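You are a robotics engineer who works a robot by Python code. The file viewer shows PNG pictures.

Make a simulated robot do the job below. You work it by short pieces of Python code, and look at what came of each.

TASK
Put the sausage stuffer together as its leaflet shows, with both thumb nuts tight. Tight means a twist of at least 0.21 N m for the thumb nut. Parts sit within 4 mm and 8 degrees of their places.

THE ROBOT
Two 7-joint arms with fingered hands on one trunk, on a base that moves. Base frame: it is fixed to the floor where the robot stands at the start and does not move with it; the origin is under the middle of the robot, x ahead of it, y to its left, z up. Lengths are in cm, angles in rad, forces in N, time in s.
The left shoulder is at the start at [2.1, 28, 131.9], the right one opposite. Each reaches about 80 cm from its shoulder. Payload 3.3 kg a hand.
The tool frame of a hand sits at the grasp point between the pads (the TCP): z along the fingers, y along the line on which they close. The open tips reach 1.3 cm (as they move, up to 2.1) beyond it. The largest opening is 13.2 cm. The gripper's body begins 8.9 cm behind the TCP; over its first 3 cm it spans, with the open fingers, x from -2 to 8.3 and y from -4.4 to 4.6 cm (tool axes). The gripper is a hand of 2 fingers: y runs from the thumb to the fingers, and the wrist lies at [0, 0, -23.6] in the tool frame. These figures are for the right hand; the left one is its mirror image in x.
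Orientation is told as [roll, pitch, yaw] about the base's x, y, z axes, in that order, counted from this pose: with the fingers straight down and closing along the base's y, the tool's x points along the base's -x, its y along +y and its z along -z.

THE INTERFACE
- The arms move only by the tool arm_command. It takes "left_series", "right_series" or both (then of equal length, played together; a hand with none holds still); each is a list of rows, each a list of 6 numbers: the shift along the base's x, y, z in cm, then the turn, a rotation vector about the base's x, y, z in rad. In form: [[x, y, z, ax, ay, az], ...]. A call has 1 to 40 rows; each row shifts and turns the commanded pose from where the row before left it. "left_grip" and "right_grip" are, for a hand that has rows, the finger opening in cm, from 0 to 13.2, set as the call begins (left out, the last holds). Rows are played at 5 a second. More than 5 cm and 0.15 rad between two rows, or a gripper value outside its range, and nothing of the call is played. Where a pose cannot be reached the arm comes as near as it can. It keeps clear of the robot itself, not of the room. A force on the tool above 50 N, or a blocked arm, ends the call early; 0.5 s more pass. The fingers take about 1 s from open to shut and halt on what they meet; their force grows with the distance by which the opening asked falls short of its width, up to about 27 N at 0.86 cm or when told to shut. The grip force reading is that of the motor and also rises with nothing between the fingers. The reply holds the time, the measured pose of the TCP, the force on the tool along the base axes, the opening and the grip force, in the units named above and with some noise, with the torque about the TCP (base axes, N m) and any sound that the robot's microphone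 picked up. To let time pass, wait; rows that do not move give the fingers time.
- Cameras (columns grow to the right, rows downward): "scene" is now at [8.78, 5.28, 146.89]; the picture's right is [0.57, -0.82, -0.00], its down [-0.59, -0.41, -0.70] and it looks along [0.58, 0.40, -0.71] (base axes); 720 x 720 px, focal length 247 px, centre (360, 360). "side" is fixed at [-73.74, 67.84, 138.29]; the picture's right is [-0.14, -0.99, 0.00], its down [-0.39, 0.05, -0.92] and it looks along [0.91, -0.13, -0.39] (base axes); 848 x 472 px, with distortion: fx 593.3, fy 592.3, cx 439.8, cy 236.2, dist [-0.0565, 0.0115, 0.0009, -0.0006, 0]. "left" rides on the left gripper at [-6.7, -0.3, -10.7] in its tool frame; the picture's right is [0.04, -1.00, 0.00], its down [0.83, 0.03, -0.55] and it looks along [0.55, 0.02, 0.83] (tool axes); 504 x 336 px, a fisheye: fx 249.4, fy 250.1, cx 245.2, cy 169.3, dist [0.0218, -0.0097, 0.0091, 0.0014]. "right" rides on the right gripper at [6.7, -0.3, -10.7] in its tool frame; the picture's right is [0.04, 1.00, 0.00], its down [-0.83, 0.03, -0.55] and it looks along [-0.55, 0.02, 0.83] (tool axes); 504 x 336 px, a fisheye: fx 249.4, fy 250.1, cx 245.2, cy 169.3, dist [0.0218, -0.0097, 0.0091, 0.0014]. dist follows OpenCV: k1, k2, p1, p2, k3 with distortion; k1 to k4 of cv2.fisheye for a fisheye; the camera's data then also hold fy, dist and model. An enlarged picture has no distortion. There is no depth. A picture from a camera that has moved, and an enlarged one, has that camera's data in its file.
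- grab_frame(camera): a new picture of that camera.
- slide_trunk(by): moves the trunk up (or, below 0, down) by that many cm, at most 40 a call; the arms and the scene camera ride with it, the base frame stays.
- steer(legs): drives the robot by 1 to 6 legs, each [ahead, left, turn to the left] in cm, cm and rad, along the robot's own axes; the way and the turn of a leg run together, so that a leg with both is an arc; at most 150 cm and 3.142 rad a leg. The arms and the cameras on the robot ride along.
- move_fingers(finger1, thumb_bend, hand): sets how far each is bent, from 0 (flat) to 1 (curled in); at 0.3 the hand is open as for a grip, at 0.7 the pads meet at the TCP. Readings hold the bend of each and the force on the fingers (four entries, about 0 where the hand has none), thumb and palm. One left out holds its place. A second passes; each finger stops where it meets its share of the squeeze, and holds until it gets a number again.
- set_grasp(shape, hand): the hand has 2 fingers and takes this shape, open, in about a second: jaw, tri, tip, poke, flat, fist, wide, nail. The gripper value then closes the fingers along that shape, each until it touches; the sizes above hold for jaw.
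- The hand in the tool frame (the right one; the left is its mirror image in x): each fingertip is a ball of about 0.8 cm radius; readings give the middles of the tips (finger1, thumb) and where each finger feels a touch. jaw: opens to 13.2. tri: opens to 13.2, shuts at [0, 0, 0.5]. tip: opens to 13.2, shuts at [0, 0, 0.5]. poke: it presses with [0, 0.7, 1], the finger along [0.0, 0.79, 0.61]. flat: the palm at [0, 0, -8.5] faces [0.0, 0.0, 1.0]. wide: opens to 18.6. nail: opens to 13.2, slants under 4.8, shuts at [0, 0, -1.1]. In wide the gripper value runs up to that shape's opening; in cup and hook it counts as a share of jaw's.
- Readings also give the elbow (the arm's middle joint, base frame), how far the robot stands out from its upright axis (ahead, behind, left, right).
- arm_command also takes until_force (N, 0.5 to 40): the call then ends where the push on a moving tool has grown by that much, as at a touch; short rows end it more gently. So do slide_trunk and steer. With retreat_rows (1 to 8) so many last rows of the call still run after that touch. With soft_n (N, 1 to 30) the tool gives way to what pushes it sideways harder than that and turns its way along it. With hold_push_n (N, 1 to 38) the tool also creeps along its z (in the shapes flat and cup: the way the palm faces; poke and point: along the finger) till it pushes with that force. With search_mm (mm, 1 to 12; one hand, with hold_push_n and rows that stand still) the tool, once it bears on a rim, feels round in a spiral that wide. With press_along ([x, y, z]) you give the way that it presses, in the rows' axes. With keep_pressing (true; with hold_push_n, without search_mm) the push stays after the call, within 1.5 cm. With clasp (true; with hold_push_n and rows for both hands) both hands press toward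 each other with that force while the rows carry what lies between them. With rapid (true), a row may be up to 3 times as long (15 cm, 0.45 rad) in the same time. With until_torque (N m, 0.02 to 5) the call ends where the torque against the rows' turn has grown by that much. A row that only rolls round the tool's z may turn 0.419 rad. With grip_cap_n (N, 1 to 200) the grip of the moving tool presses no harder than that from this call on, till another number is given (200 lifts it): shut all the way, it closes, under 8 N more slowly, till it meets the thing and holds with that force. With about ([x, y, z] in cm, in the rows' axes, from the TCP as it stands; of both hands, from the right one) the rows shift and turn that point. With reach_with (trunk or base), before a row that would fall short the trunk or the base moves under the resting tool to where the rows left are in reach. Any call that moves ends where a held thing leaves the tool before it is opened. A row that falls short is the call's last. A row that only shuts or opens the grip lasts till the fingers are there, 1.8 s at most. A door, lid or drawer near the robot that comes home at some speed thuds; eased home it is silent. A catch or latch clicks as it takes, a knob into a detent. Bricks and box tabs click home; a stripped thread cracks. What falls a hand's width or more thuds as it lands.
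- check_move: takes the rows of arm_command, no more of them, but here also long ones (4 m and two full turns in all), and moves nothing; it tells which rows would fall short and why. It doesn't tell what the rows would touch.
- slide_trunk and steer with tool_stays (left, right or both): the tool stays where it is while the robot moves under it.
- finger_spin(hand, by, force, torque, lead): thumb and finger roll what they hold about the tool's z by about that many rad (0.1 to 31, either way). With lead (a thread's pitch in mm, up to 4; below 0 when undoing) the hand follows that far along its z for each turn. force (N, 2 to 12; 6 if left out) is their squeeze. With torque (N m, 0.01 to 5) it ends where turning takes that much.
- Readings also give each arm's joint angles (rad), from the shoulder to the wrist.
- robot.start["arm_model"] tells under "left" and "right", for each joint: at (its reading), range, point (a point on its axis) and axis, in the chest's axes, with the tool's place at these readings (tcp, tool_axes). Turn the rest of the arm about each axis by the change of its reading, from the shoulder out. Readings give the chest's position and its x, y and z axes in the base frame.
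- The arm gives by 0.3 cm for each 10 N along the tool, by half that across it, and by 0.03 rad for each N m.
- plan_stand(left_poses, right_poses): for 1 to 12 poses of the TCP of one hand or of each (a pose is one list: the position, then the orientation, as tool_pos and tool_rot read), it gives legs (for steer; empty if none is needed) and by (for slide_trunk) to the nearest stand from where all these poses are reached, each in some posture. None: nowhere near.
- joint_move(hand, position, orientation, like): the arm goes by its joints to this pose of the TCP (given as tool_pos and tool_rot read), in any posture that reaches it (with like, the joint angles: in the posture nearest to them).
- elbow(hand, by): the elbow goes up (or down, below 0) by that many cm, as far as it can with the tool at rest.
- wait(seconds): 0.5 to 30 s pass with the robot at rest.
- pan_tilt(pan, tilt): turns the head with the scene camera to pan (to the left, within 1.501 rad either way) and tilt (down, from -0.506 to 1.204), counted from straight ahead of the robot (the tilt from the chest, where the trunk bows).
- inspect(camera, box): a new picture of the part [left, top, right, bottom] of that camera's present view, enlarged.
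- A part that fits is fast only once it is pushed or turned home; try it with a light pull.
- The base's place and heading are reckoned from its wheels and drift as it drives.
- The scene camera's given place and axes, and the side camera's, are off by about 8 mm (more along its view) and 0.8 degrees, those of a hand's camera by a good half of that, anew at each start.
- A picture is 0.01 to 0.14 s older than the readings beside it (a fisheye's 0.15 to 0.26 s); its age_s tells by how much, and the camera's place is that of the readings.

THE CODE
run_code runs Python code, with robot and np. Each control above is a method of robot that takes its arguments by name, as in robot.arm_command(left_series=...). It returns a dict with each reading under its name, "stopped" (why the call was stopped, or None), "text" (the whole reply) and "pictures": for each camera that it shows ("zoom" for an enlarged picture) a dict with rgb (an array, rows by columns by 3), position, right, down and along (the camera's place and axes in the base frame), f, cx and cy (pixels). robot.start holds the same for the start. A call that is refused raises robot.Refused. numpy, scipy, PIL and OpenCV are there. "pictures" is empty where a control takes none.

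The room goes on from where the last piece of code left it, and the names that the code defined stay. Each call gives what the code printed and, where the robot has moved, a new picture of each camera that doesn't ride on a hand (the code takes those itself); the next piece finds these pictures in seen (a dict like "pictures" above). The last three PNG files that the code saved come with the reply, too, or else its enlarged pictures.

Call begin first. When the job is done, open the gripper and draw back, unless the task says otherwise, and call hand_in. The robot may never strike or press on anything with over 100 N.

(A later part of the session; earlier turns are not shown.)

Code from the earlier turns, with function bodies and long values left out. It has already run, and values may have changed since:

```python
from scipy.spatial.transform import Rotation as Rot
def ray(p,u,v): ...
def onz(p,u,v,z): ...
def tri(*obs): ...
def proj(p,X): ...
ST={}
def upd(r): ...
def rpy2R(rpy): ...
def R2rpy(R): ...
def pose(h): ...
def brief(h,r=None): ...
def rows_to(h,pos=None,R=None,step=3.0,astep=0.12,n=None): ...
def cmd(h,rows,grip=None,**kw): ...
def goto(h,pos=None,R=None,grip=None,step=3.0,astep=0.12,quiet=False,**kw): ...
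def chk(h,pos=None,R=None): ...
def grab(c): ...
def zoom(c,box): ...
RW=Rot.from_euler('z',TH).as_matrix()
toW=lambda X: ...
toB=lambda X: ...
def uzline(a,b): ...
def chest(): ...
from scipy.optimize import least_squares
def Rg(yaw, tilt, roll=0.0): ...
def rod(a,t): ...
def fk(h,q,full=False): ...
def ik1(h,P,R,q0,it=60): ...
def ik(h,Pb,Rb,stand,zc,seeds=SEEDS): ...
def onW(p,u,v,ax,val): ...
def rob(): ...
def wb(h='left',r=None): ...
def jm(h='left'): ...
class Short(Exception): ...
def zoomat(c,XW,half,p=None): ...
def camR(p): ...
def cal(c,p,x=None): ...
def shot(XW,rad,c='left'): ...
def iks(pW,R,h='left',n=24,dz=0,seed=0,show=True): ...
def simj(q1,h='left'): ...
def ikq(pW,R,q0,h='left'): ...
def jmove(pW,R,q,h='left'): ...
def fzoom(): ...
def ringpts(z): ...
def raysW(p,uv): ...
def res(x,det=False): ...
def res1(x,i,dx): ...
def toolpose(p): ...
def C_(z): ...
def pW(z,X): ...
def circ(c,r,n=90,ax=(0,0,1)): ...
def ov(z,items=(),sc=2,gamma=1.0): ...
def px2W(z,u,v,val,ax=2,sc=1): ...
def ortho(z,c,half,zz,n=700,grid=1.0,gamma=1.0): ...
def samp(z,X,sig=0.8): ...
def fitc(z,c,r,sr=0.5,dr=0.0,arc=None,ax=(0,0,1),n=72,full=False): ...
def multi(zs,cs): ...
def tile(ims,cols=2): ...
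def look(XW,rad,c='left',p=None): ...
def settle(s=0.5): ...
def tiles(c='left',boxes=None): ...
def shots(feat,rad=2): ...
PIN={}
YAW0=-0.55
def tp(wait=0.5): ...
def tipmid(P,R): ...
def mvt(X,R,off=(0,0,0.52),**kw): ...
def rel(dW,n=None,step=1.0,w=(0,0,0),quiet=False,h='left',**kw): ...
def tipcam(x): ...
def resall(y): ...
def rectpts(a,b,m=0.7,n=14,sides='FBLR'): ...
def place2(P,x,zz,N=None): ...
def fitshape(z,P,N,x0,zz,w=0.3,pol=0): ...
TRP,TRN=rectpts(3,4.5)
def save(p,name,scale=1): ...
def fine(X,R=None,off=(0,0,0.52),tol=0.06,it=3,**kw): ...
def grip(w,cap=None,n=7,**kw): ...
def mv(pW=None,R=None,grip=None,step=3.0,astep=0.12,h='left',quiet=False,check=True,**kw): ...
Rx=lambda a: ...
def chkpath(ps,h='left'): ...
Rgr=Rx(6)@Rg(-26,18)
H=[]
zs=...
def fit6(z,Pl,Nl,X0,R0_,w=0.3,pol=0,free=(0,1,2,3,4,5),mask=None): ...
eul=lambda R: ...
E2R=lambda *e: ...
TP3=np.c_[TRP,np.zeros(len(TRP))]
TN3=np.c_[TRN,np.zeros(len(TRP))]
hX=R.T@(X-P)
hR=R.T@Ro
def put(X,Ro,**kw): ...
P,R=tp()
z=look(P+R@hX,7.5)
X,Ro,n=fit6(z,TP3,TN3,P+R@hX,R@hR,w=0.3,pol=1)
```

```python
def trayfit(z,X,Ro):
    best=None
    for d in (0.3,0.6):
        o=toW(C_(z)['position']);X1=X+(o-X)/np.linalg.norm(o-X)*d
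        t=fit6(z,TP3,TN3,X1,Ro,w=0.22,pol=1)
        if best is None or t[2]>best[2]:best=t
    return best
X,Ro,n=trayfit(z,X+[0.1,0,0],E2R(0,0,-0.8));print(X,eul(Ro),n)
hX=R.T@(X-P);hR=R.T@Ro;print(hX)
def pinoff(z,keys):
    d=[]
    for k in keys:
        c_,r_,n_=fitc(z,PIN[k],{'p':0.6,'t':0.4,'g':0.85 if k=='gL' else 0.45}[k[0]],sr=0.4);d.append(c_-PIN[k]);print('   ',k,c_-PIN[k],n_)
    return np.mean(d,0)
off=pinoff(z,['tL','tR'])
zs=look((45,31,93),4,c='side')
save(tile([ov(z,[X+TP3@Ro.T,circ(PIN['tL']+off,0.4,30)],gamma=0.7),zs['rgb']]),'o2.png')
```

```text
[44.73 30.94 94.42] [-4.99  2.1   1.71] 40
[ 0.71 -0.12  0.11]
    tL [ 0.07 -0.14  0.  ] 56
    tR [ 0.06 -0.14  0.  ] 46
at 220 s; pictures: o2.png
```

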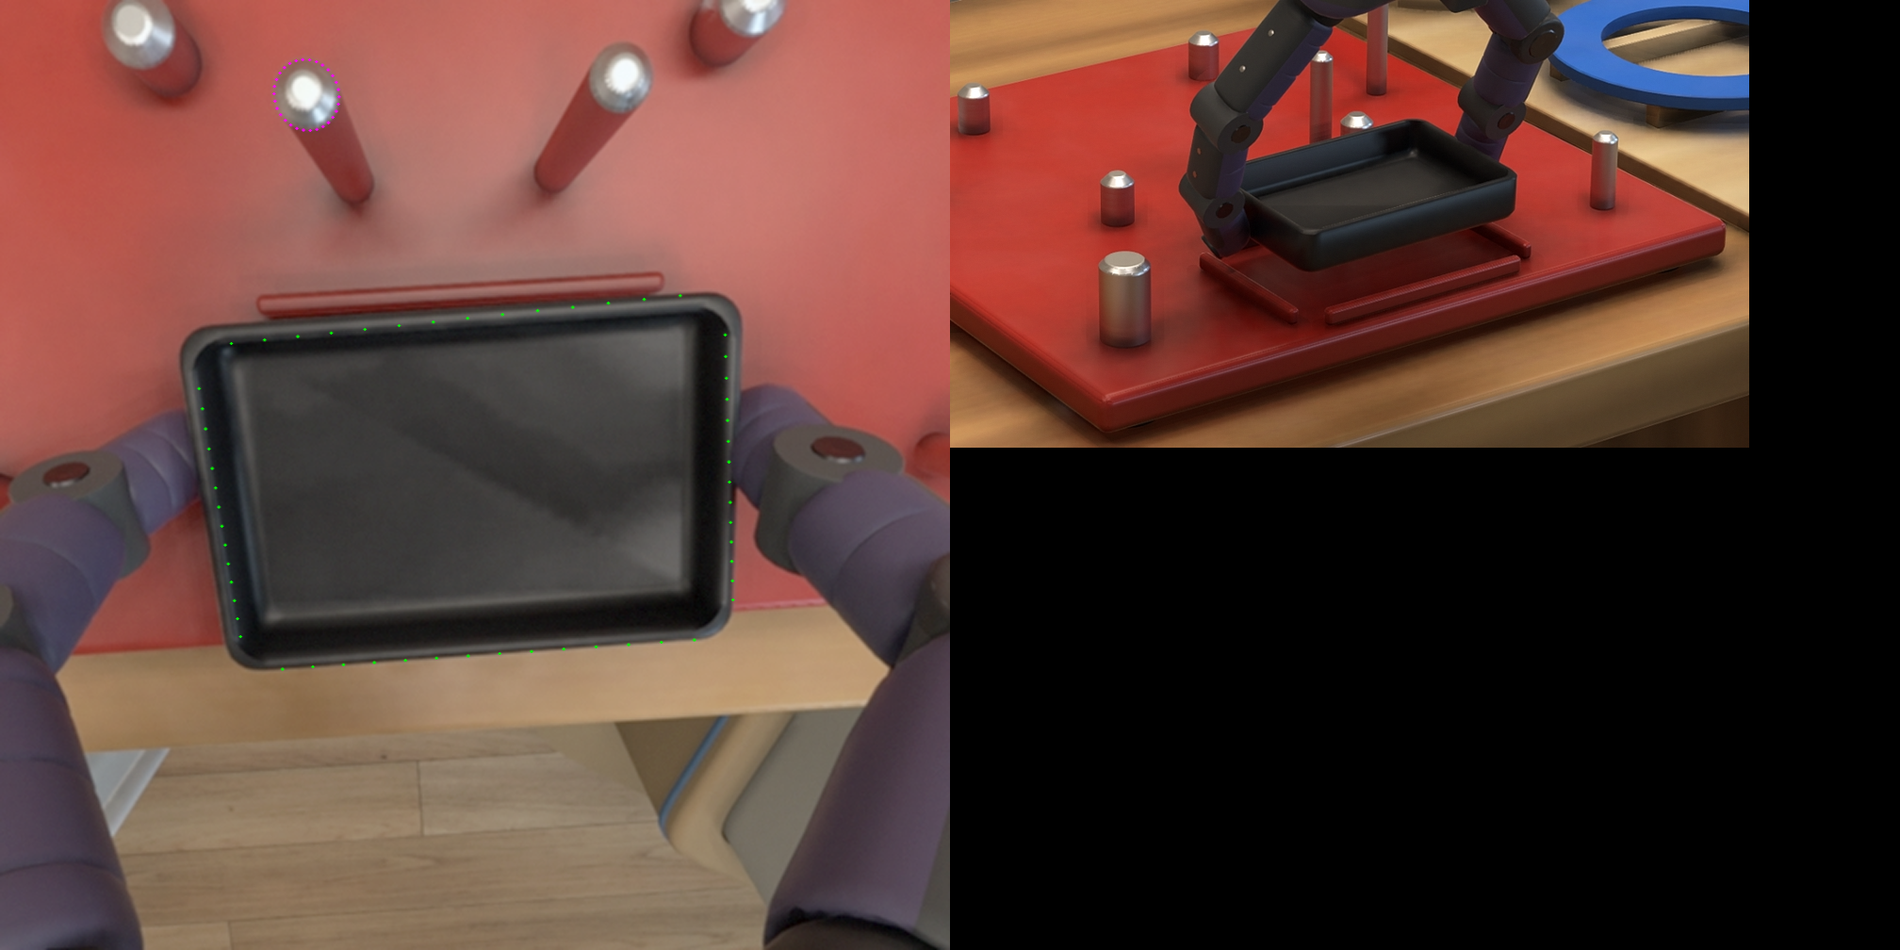

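```python
def score(A,B,pol):
    if np.ndim(pol): return (A-B)@np.array(pol,float)
    return np.linalg.norm(A-B,axis=-1) if pol==0 else pol*(A-B).sum(-1)
def fit6(z,Pl,Nl,X0,R0_,w=0.3,pol=0,free=(0,1,2,3,4,5),thr=0.2):
    X0=np.array(X0,float);Rc=np.array(R0_);pix=np.linalg.norm(toB(X0)-z['position'])/z['f'];free=list(free)
    for ww in (w,max(3*pix,w/2.5),3*pix):
        X=X0+Pl@Rc.T;NN=Nl@Rc.T;s_=np.linspace(-ww,ww,41);Y=X[:,None]+NN[:,None]*s_[None,:,None]
        A,ok=samp(z,Y+NN[:,None]*pix);B,_=samp(z,Y-NN[:,None]*pix)
        G=score(A,B,pol)*ok
        i=G.argmax(1);good=(i>0)&(i<40)&(G.max(1)>thr);E=pW(z,Y[np.arange(len(X)),i])
        T=pW(z,X+np.cross(NN,[0,0,1]@Rc.T)*0.05)-pW(z,X);n2=np.c_[T[:,1],-T[:,0]];n2/=np.linalg.norm(n2,axis=1)[:,None]
        def un(y):
            x=np.zeros(6);x[free]=y;return X0+x[:3],Rot.from_rotvec(x[3:]).as_matrix()@Rc
        def f(y):
            a,b=un(y);return ((pW(z,a+Pl@b.T)-E)*n2).sum(1)[good]
        t=least_squares(f,np.zeros(len(free)),loss='cauchy',f_scale=0.8);X0,Rc=un(t.x)
    return X0,Rc,int((np.abs(t.fun)<1.2).sum())
X,Ro,n=fit6(z,TP3,TN3,(44.8,30.85,94.8),E2R(0,0,-0.8),w=0.3,pol=(1,0,-1));print(X,eul(Ro),n)
hX=R.T@(X-P);hR=R.T@Ro;print(hX)
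save(ov(z,[X+TP3@Ro.T],gamma=0.7),'o2.png')
```

```text
[44.9  30.89 94.95] [-0.2  -2.15 -0.43] 46
[ 0.37 -0.19 -0.33]
at 220 s; pictures: o2.png
```

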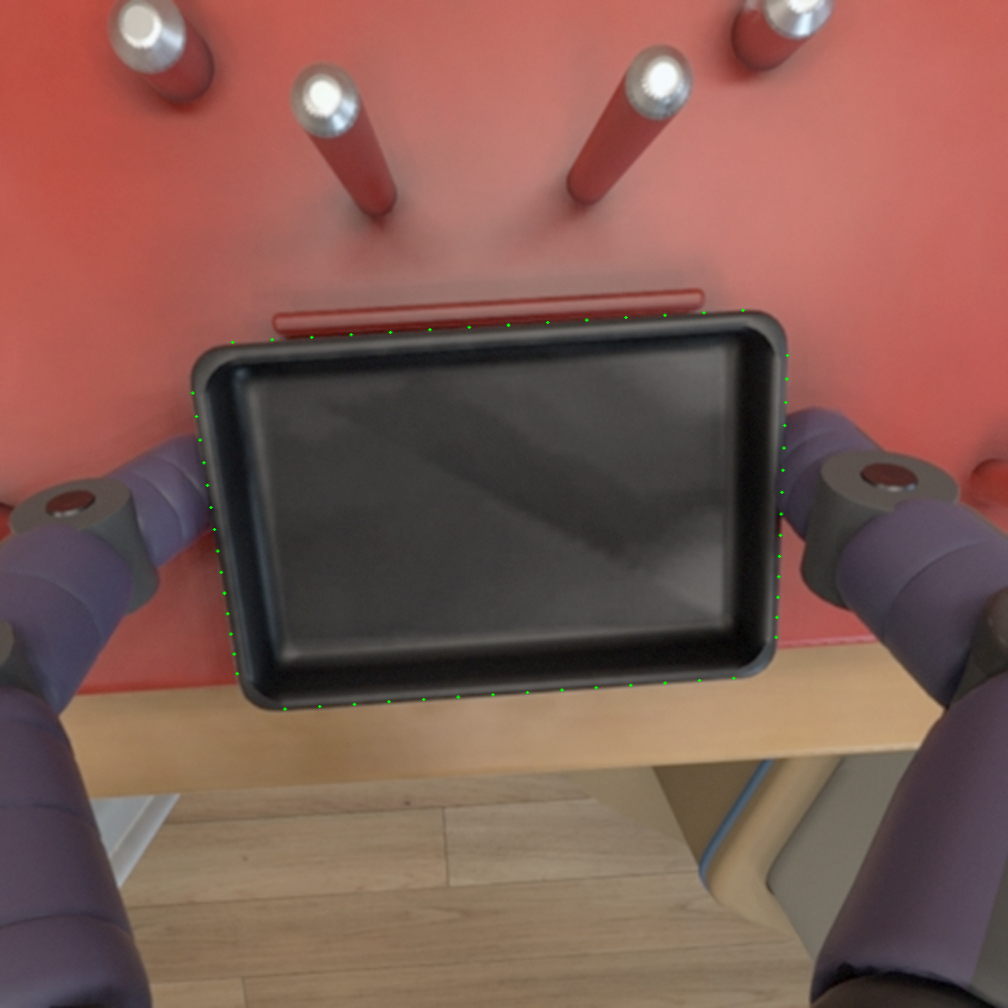

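```python
def traystate():
    P,R=tp();z=look(P+R@hX,7.5);X,Ro,n=fit6(z,TP3,TN3,P+R@hX,R@hR,w=0.2,pol=(1,0,-1));off=pinoff(z,['tL','tR'])
    err=np.r_[44.85,30.9,0]+off-X;err[2]=0;print(X,eul(Ro),n,'err',err);return z,err
rel((0,-0.1,-0.9),step=0.2,w=(0,np.radians(1.5),0))
z,err=traystate()
rel(err+[0,0,-1.0],step=0.15,until_force=1.5)
z,err=traystate();print(ST['left_finger forces'],ST['left_touch'])
zs=look((45,31,93),4,c='side')
save(tile([ov(z,[],gamma=0.7),zs['rgb']]),'o2.png')
```

```text
t 221.6 W [45.46 30.97 93.92] roll,tilt,yaw [-3.27 19.19 -0.69] F [0.3 0.3 1.8] M [ 0.08 -0.04 -0.03] w 8.43 gf 6.1 stop: None
    tL [ 0.08 -0.08  0.  ] 55
    tR [ 0.06 -0.08  0.  ] 57
[44.98 30.83 94.09] [-0.45 -0.76 -0.88] 45 err [-0.06 -0.01  0.  ]
t 223.2 W [45.45 31.03 93.87] roll,tilt,yaw [-3.04 19.25 -0.69] F [-0.4  1.1  1.2] M [0.05 0.01 0.02] w 8.37 gf 6.3 stop: stopped in row 3 (left hand): the force on the tool changed by as much as was asked; the commanded pose now lies on the row's line, as far along as the tool got
    tL [ 0.05 -0.07  0.  ] 58
    tR [ 0.04 -0.06  0.  ] 57
[44.96 30.89 94.04] [-0.5  -0.59 -0.77] 44 err [-0.07 -0.05  0.  ]
[7.0, 0.0, 0.0, 0.0, 5.9, 0.1] [[0.02, 4.45, 0.68], [0.0, -4.61, 0.18]]
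at 224 s; pictures: scene, side, o2.png
```

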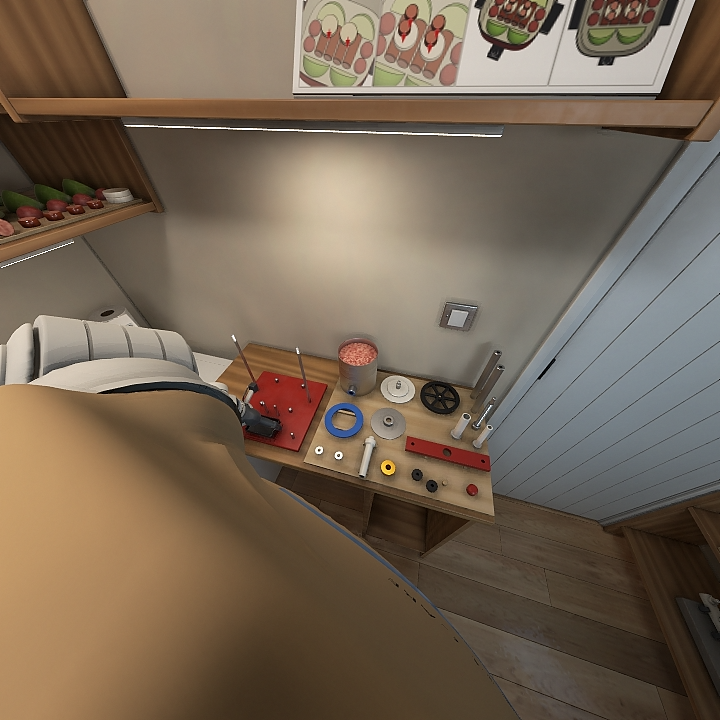

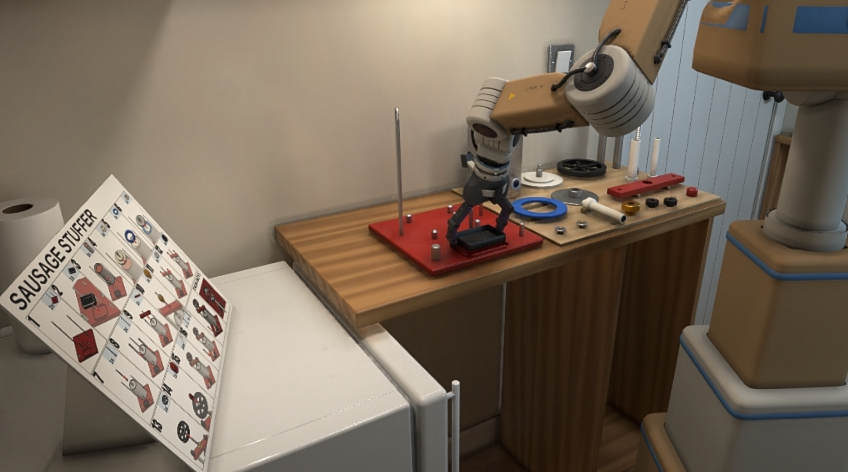

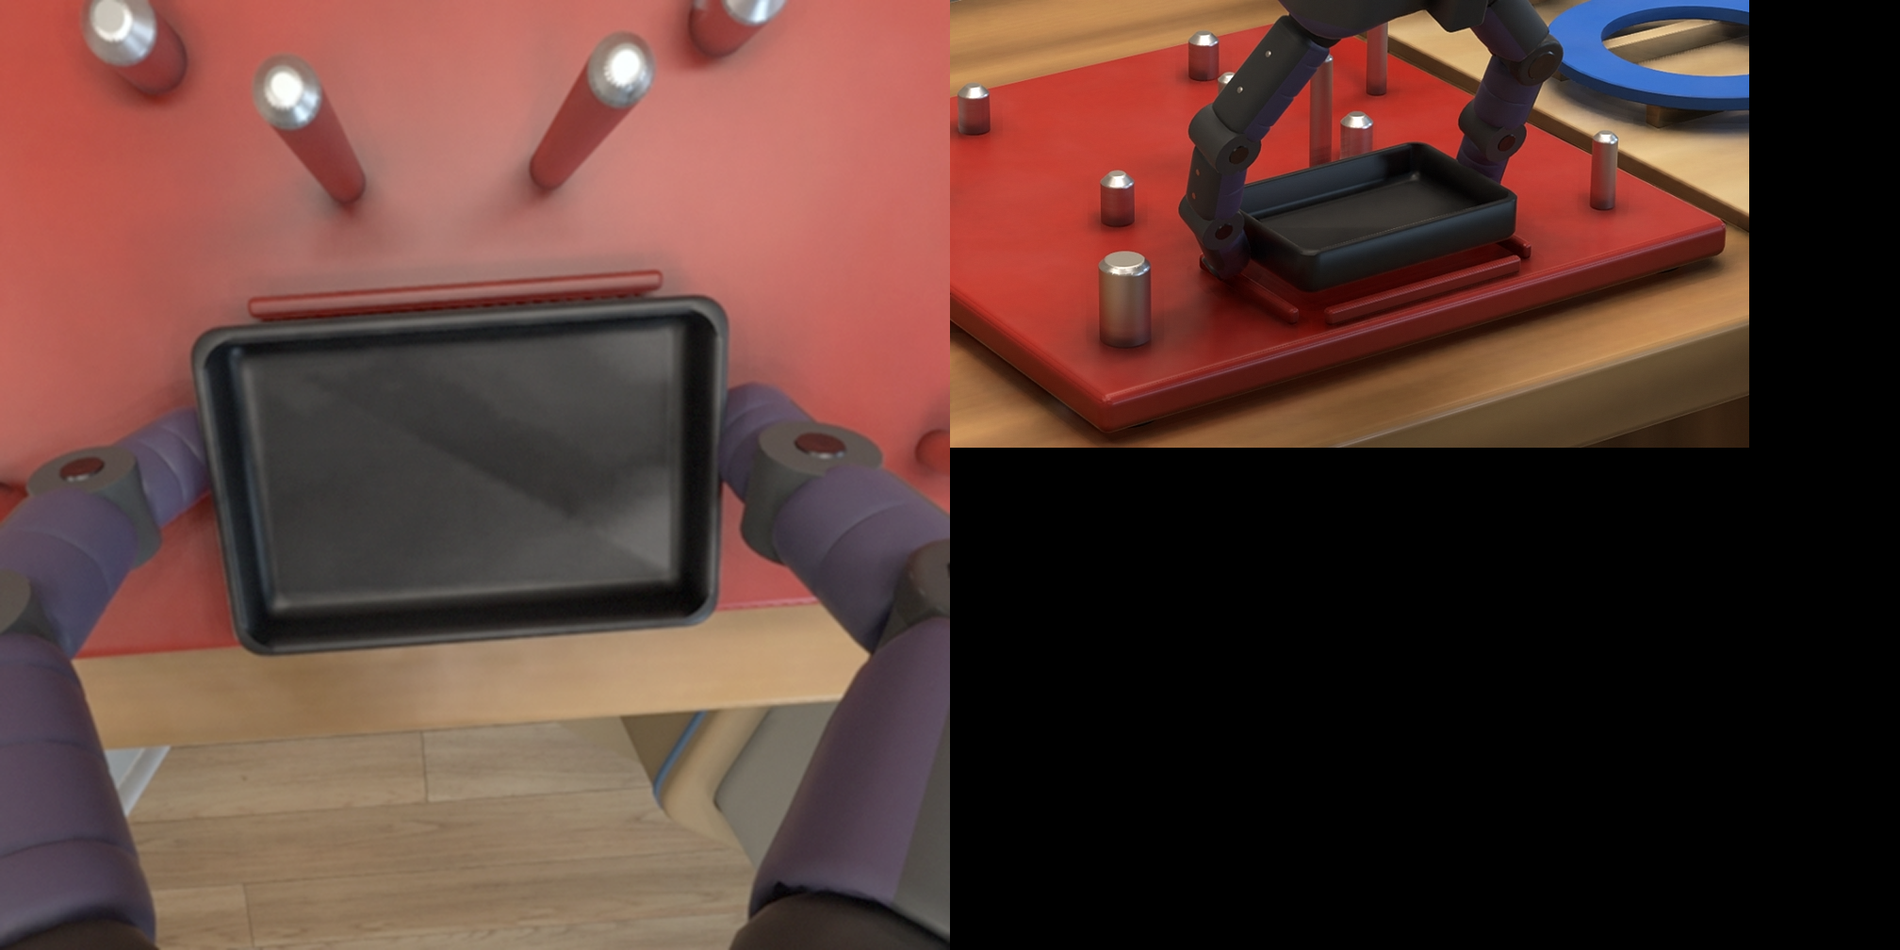

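```python
rel((-0.05,0,0.08),quiet=True)
r=grip(9.6,n=6);print([l for l in r['text'].split('\n') if ':' not in l or 'sound' in l])
rel((0,0,3),step=1)
P,R=tp();z=look((45,31,93.1),7.5);X,Ro,n=fit6(z,TP3,TN3,(44.9,30.85,93.1),E2R(0,0,YAW0),w=0.3,pol=(1,0,-1));off=pinoff(z,['tL','tR']);print(X,eul(Ro),n)
zs=look((45,31,93),4,c='side')
save(tile([ov(z,[X+TP3@Ro.T],gamma=0.7),zs['rgb']]),'o2.png')
```

```text
t 226.1 W [45.39 31.16 94.02] roll,tilt,yaw [-3.09 19.25 -0.74] F [-0.7  0.2  0.2] M [ 0.05  0.01 -0.02] w 9.57 gf 0.0 stop: None
  fingers [0.0, 0.1, 0.0, 0.0, 0.1, 0.1] [[-0.04, 5.47, 0.6], [0.06, -5.73, 0.5]]
[]
t 227.2 W [45.34 30.97 96.88] roll,tilt,yaw [-3.09 19.25 -0.74] F [-0.7  0.3 -0.3] M [-0.    0.02 -0.01] w 9.58 gf 0.0 stop: None
    tL [ 0.11 -0.15  0.  ] 54
    tR [ 0.09 -0.15  0.  ] 57
[45.06 30.81 93.4 ] [ 0.05 -5.29 -0.1 ] 56
at 228 s; pictures: scene, side, o2.png
```

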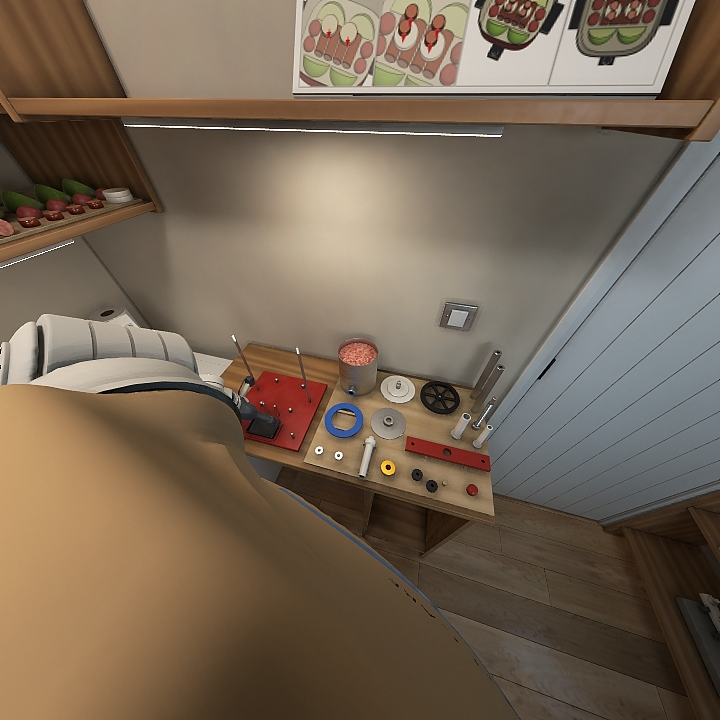

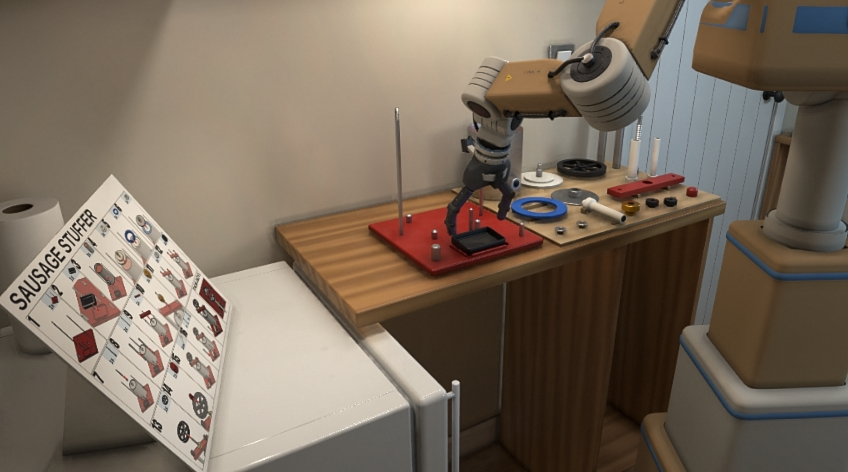

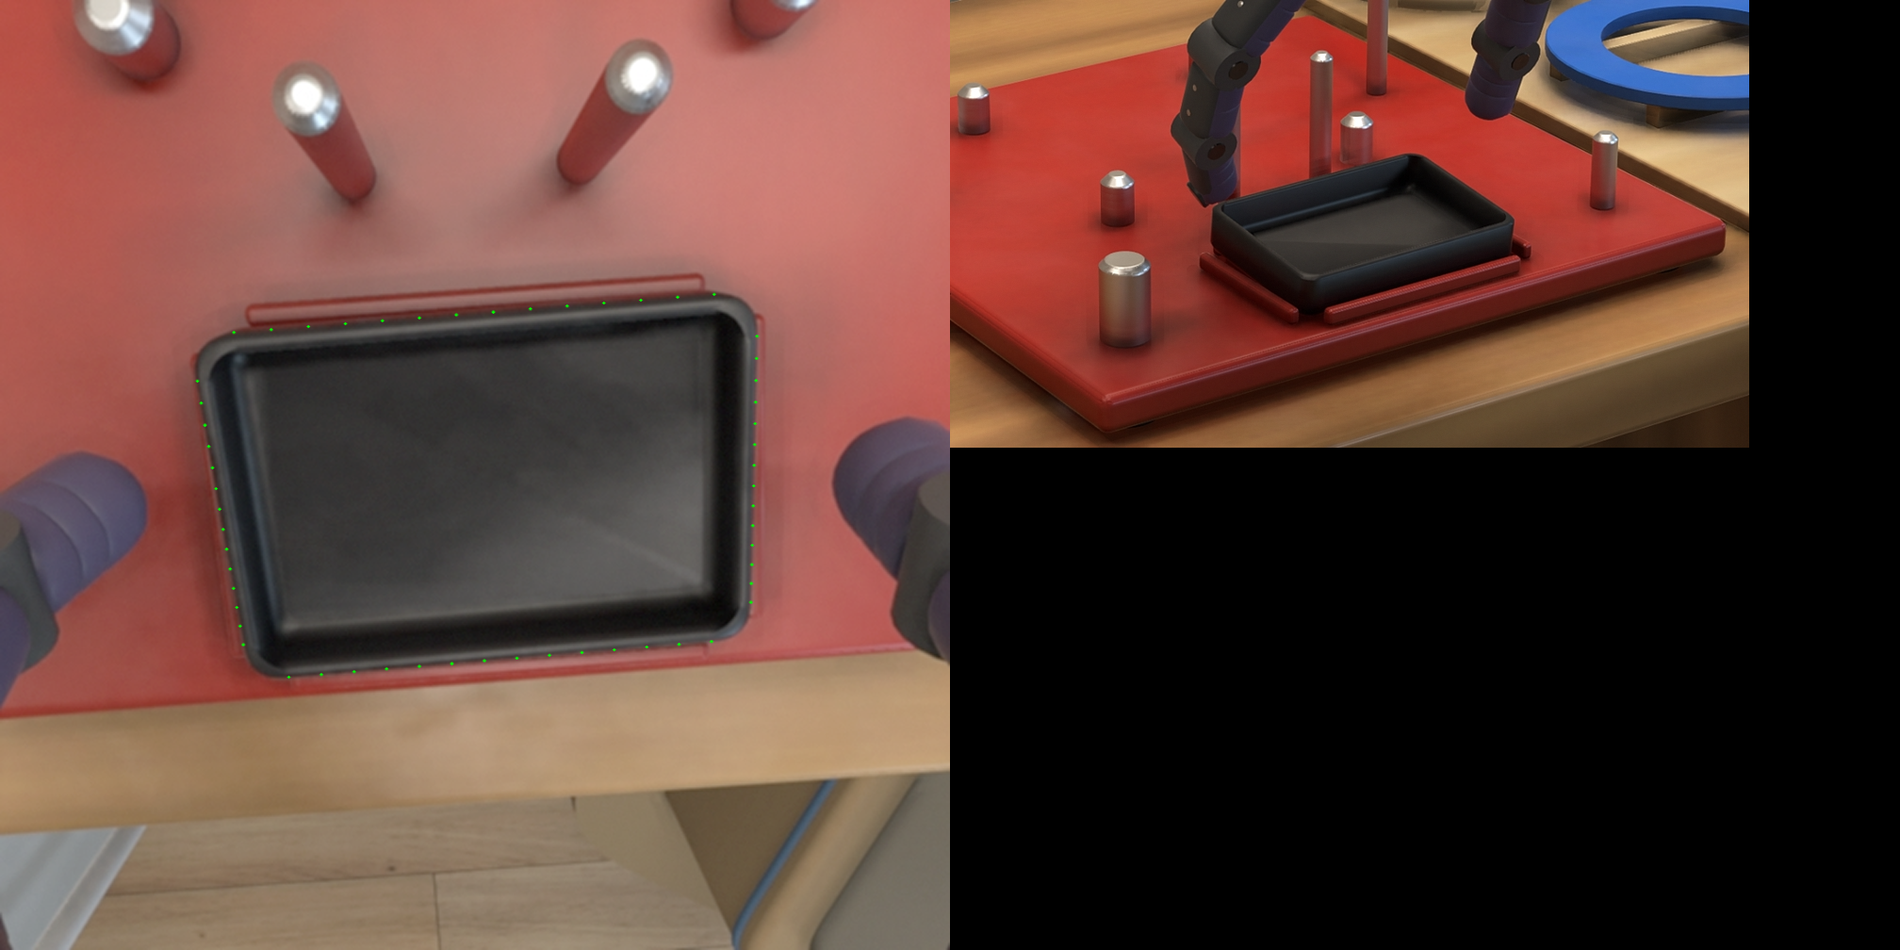

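```python
grip(2.5,n=6)
mvt((44.6,30.9,94.6),Rg(0,15),step=0.7)
r=rel((0,0,-2),step=0.15,until_force=1.5);P,R=tp();print(tipmid(P,R),ST['left_finger forces'],ST.get('left_touch'))
r=cmd('left',[[0]*6]*3+[np.r_[toB((-0.1,0,0)),0,0,0]]*5+[[0]*6]*2,hold_push_n=2,press_along=[0,0,-1]);wb()
rel((0,0,3),step=0.75,grip=2.5);grip(9.6,n=5)
P,R=tp();z=look((45,31,93.1),7.5);X,Ro,n=fit6(z,TP3,TN3,(44.9,30.85,93.1),E2R(0,0,YAW0),w=0.3,pol=(1,0,-1));off=pinoff(z,['tL','tR']);print(X,eul(Ro),n)
zs=look((45,31,93),4,c='side')
save(tile([ov(z,[X+TP3@Ro.T],gamma=0.7),zs['rgb']]),'o2.png')
```

```text
t 230.4 W [45.32 30.97 96.87] roll,tilt,yaw [-3.09 19.25 -0.8 ] F [ 0.2 -0.1 -0.2] M [ 0.01  0.01 -0.01] w 2.57 gf 0.1 stop: None
  fingers [0.0, 0.0, 0.0, 0.0, 0.0, 0.0] [[-0.03, 2.01, 0.48], [-0.04, -2.07, 0.4]]
t 231.5 W [44.44 30.97 95.17] roll,tilt,yaw [ 0.06 15.01  0.46] F [-0.5  0.7  0.2] M [ 0.01 -0.   -0.01] w 2.57 gf 0.1 stop: None
t 234.2 W [44.51 31.04 93.9 ] roll,tilt,yaw [ 0.06 15.01  0.34] F [ 0.9 -1.2  0.3] M [ 0.03  0.01 -0.02] w 2.61 gf 0.2 stop: stopped in row 11 (left hand): the force on the tool changed by as much as was asked; the commanded pose now lies on the row's line, as far along as the tool got
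[44.66 30.97 93.56] [0.4, 0.1, 0.0, 0.1, 0.0, 0.0] [[0.5, 1.97, 1.42], None]
t 236.8 W [44.12 30.94 94.01] roll,tilt,yaw [ 0.17 15.07  0.34] F [0.  0.8 3.1] M [ 0.07 -0.01  0.  ] w 2.61 gf 0.1 stop: None
t 238.0 W [44.06 31.11 96.96] roll,tilt,yaw [ 0.17 15.07  0.34] F [ 0.1  0.4 -0.2] M [0.02 0.02 0.02] w 2.71 gf 0.0 stop: None
t 240.0 W [44.08 31.1  96.94] roll,tilt,yaw [ 0.06 15.01  0.34] F [-1.   0.7  0. ] M [-0.03  0.    0.02] w 9.27 gf 0.1 stop: None
  fingers [0.1, 0.0, 0.0, 0.1, 0.0, 0.0] [[0.0, 5.44, 0.58], [-0.04, -5.56, 0.5]]
    tL [ 0.01 -0.03  0.  ] 57
    tR [-0.01 -0.02  0.  ] 57
[44.96 30.93 93.36] [ 0.09 -5.3  -0.03] 56
at 241 s; pictures: scene, side, o2.png
```

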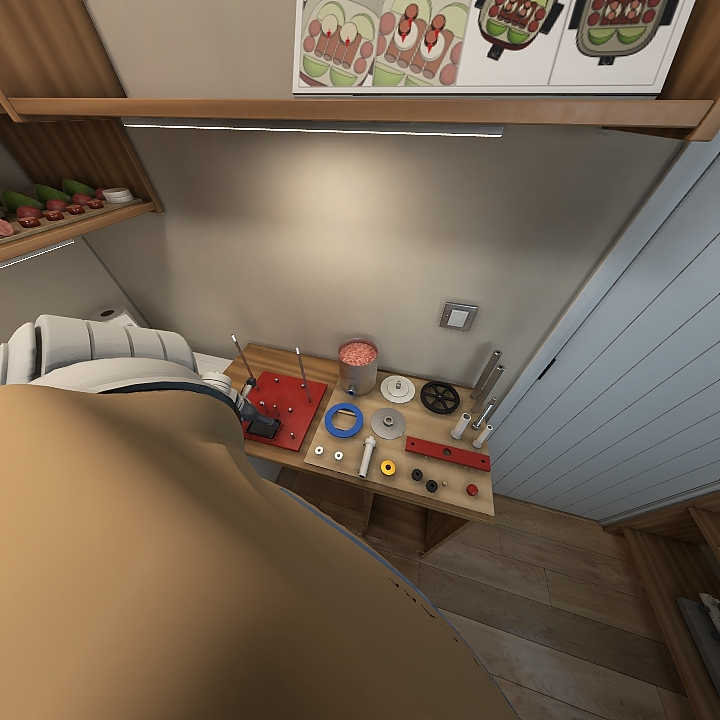

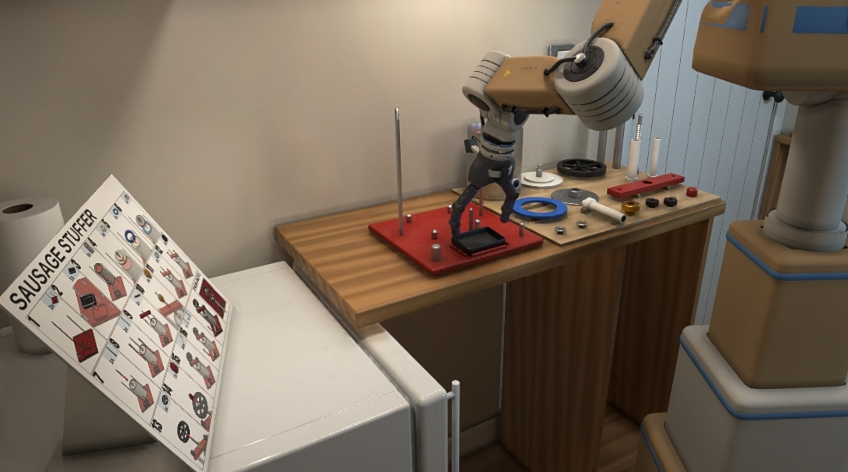

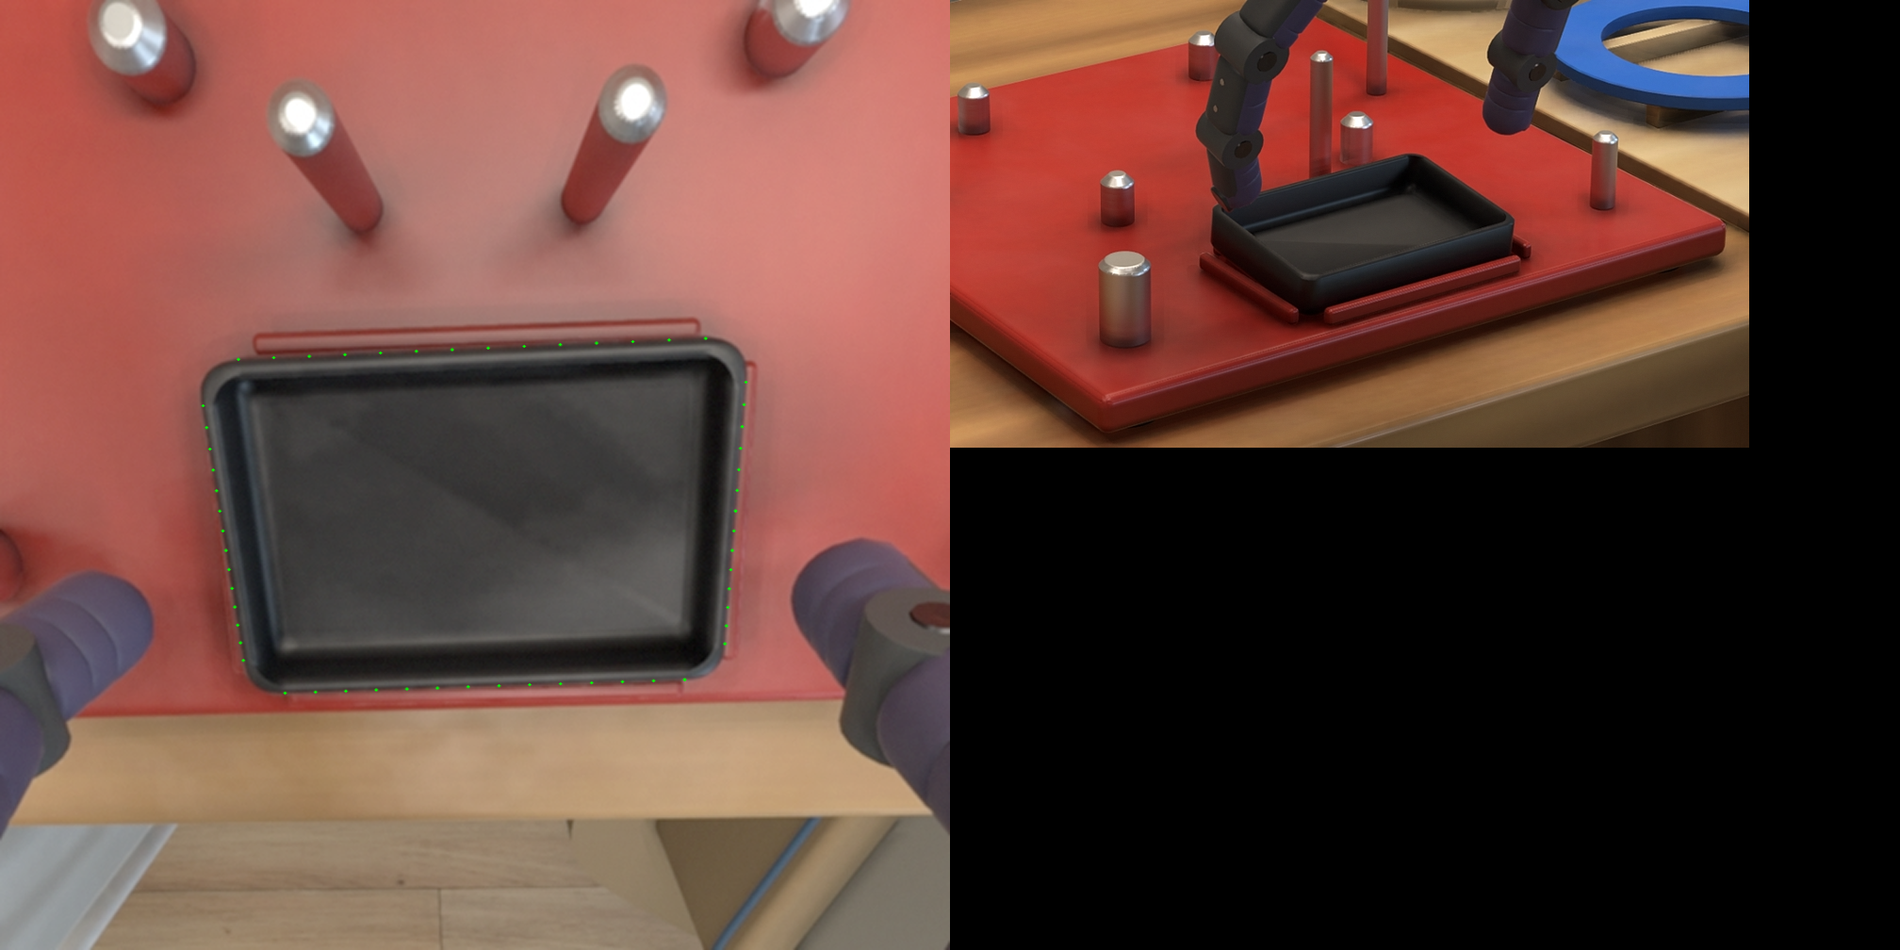

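```python
grip(5.8,n=5)
mvt((47.5,30.9,98.8),Rg(0,8),step=1)
P,R=fine((49.3,30.87,98.6),Rg(-0.5,8));print(tipmid(P,R))
r=rel((0,0,-5.15),step=0.4,until_force=1.5);P,R=tp();print(tipmid(P,R),ST['left_finger forces'],ST.get('left_touch'))
z=look((47,31,93.1),7.5);save(ov(z,[],gamma=0.7),'o2.png')
```

```text
t 242.5 W [44.08 31.1  96.94] roll,tilt,yaw [ 0.06 15.01  0.34] F [-0.3 -0.6 -0.4] M [-0.01 -0.01  0.01] w 5.79 gf 0.1 stop: None
  fingers [0.0, 0.0, 0.1, 0.0, 0.1, 0.0] [[-0.01, 3.7, 0.47], [0.04, -3.7, 0.52]]
Traceback (most recent call last):
  File "code54", line 3, in <module>
    mvt((47.5,30.9,98.8),Rg(0,8),step=1)
    ~~~^^^^^^^^^^^^^^^^^^^^^^^^^^^^^^^^^
  File "code33", line 8, in mvt
    return mv(np.array(X,float)-RW.T@R@np.array(off,float),R,**kw)
  File "code42", line 6, in mv
    if 'every row is in reach' not in t: raise Short(t.split('\n')[0])
                                         ^^^^^^^^^^^^^^^^^^^^^^^^^^^^^
Short: left hand would fall short: row 3, 4, 5 (row 3: joint 5, 7 at its end (1 is at the shoulder); short by 0.5 cm and 0.017 rad; another posture of the arm reaches the last pose; with reach_with the robot looks for a place from which the rows are in reach)
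at 243 s; pictures: scene, side
```

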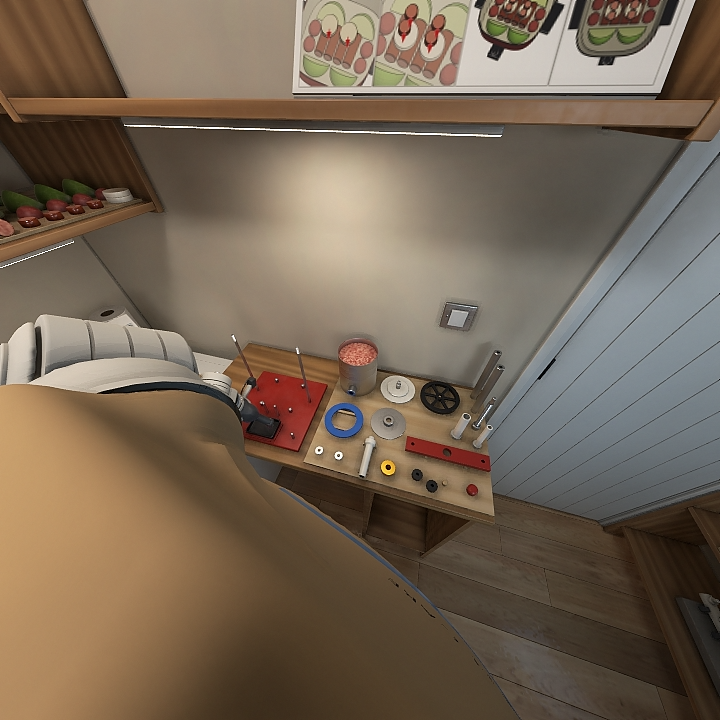

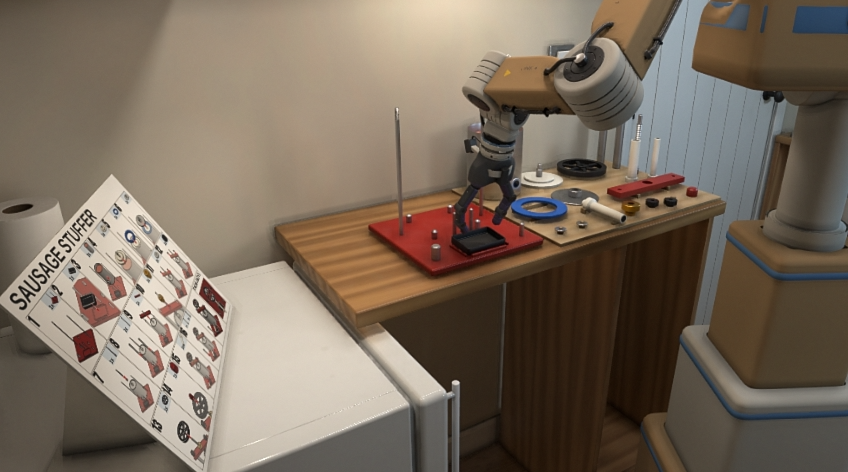

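```python
mvt((49.3,30.87,96),Rg(-0.5,16),step=0.7);jm()
P,R=fine((49.35,30.87,95.2),Rg(-0.5,16));print(tipmid(P,R))
r=rel((0,0,-1.75),step=0.25,until_force=1.5);P,R=tp();print(tipmid(P,R),ST['left_finger forces'],ST.get('left_touch'))
z=look((47,31,93.1),7.5);save(ov(z,[],gamma=0.7),'o2.png')
```

```text
t 244.7 W [49.21 30.85 96.45] roll,tilt,yaw [-0.4  15.93 -0.63] F [ 0.4 -1.1 -0.8] M [-0.03  0.   -0.02] w 5.79 gf 0.1 stop: None
q [-0.56  0.51  0.76  1.71 -1.18 -0.79  2.83] margin [0.59 0.91 1.8  0.8  0.29 1.22 0.17] elbow [ 19.95  33.83 125.63] chest z 147.26
[49.39 30.76 95.22]
t 250.1 W [49.17 30.86 94.16] roll,tilt,yaw [ 0.06 15.93 -0.4 ] F [-0.6 -0.4  1. ] M [ 0.02 -0.01  0.01] w 5.79 gf 0.1 stop: None
[49.28 30.76 93.58] [0.0, 0.0, 0.0, 0.0, 0.1, 0.0] [[0.51, 2.09, 1.42], None]
at 251 s; pictures: scene, side, o2.png
```

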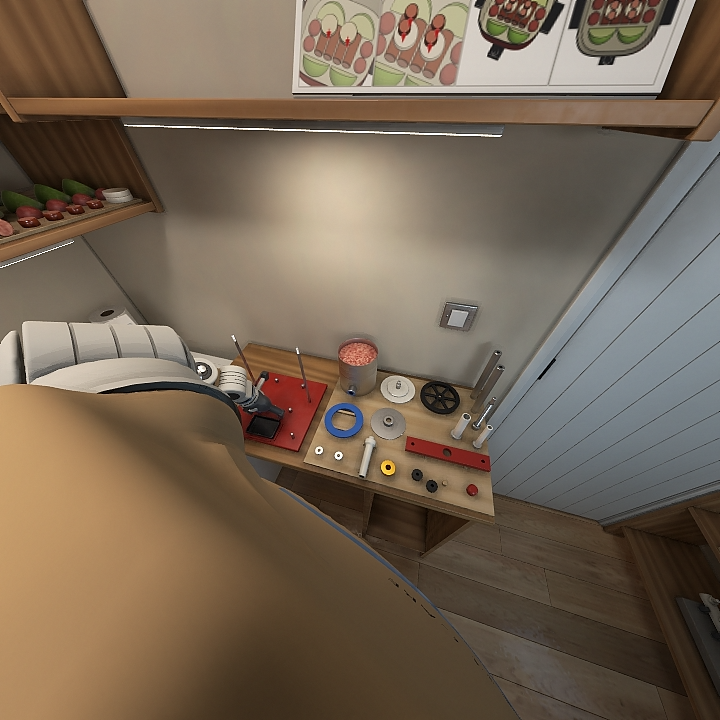

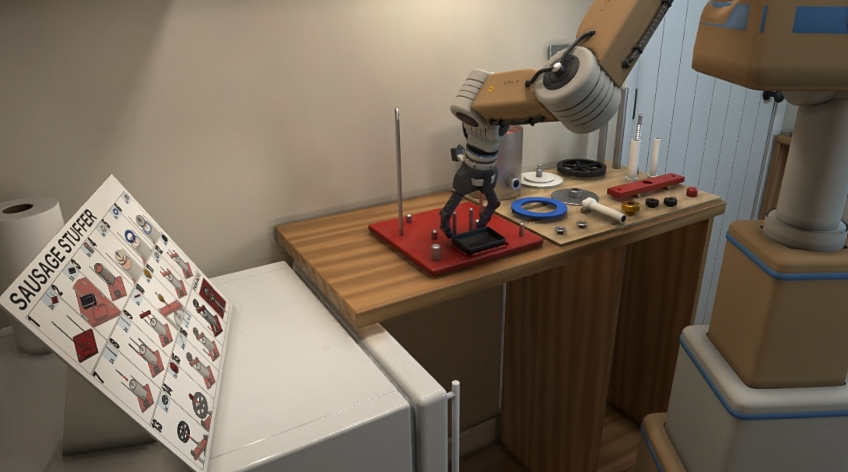

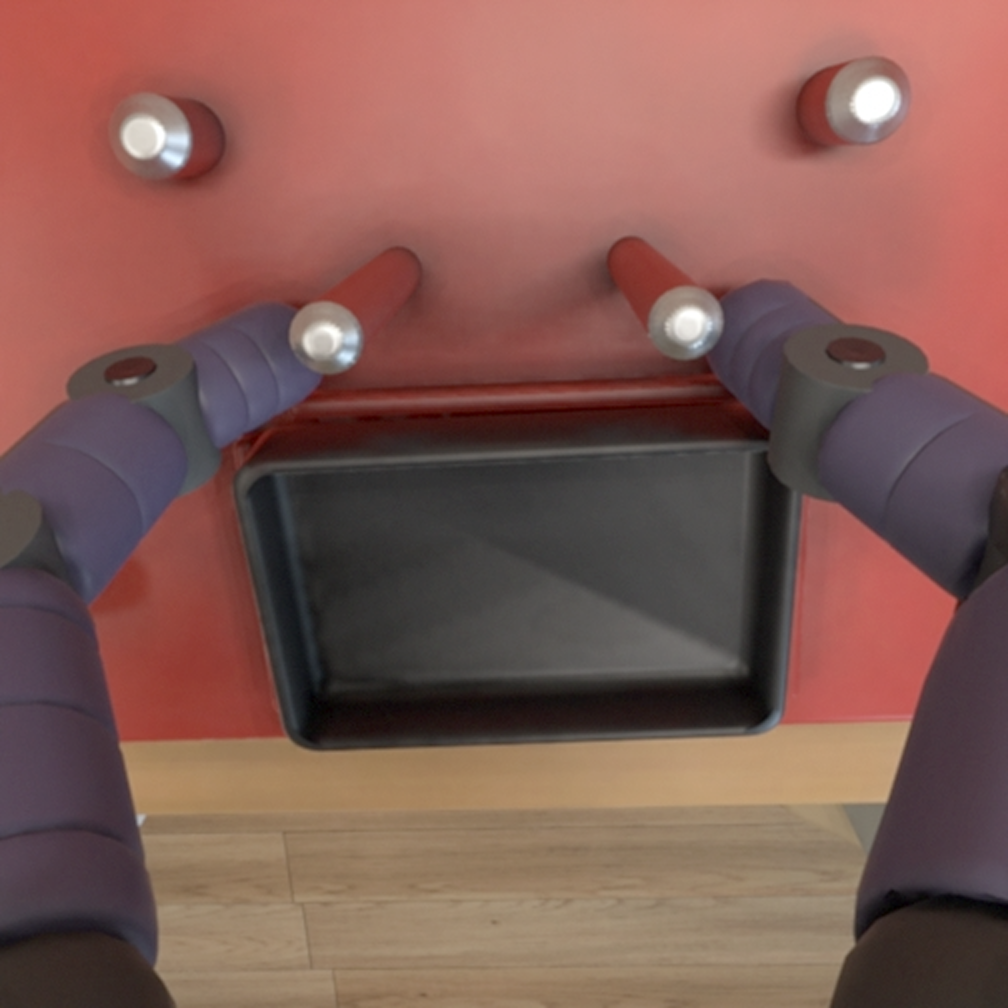

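```python
def upd(r):
    if 'left_tool_pos' in r:
        ST.pop('left_touch',None);ST.pop('right_touch',None)
    for k,v in r.items():
        if k not in('pictures',): ST[k]=v
    return r
Xs,Rs=X.copy(),Ro.copy()
for i in range(7):
    r=rel((-0.15,0,0),quiet=True);P,R=tp();z=look((45,31,93.1),7.5)
    fits=[fit6(z,TP3,TN3,a,b,w=0.15,pol=(1,0,-1)) for a,b in((Xs,Rs),((44.85,30.9,93.1),np.eye(3)))]
    print(tipmid(P,R),toW(ST['left_ft_force']),ST['left_finger forces'],[(f_[0],eul(f_[1]),f_[2]) for f_ in fits][0])
    if max(ST['left_finger forces'])>0.8 or tipmid(P,R)[0]<48.5: break
zs=look((45,31,93),4,c='side')
save(tile([ov(z,[],gamma=0.7),zs['rgb']]),'o2.png')
```

```text
[49.1  30.86 93.54] [ 0.21 -0.75  0.3 ] [0.0, 0.0, 0.0, 0.0, 0.1, 0.0] (array([44.89, 30.89, 93.38]), array([-0.02, -5.6 ,  0.03]), 46)
[48.97 30.78 93.58] [0.25 0.55 0.6 ] [0.0, 0.0, 0.0, 0.0, 0.0, 0.0] (array([44.97, 30.85, 93.49]), array([ 0.02, -5.4 , -0.15]), 44)
[48.79 30.77 93.51] [ 0.85 -0.06 -0.6 ] [0.0, 0.1, 0.0, 0.1, 0.1, 0.1] (array([44.87, 30.8 , 93.33]), array([-0.15, -5.51, -0.35]), 47)
[48.73 30.69 93.56] [ 0.41 -0.3  -0.4 ] [0.1, 0.0, 0.0, 0.0, 0.1, 0.0] (array([44.97, 30.81, 93.14]), array([-0.24, -1.24, -1.14]), 33)
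[48.6  30.86 93.52] [-0.3  -0.41  0.  ] [0.0, 0.1, 0.0, 0.0, 0.1, 0.0] (array([44.89, 30.93, 93.03]), array([-0.5 ,  1.24, -1.19]), 46)
[48.33 30.82 93.54] [2.41 0.23 0.5 ] [0.5, 0.0, 0.0, 0.0, 1.4, 0.0] (array([44.71, 30.92, 93.09]), array([-0.6 ,  0.98, -0.42]), 45)
at 257 s; pictures: scene, side, o2.png
```

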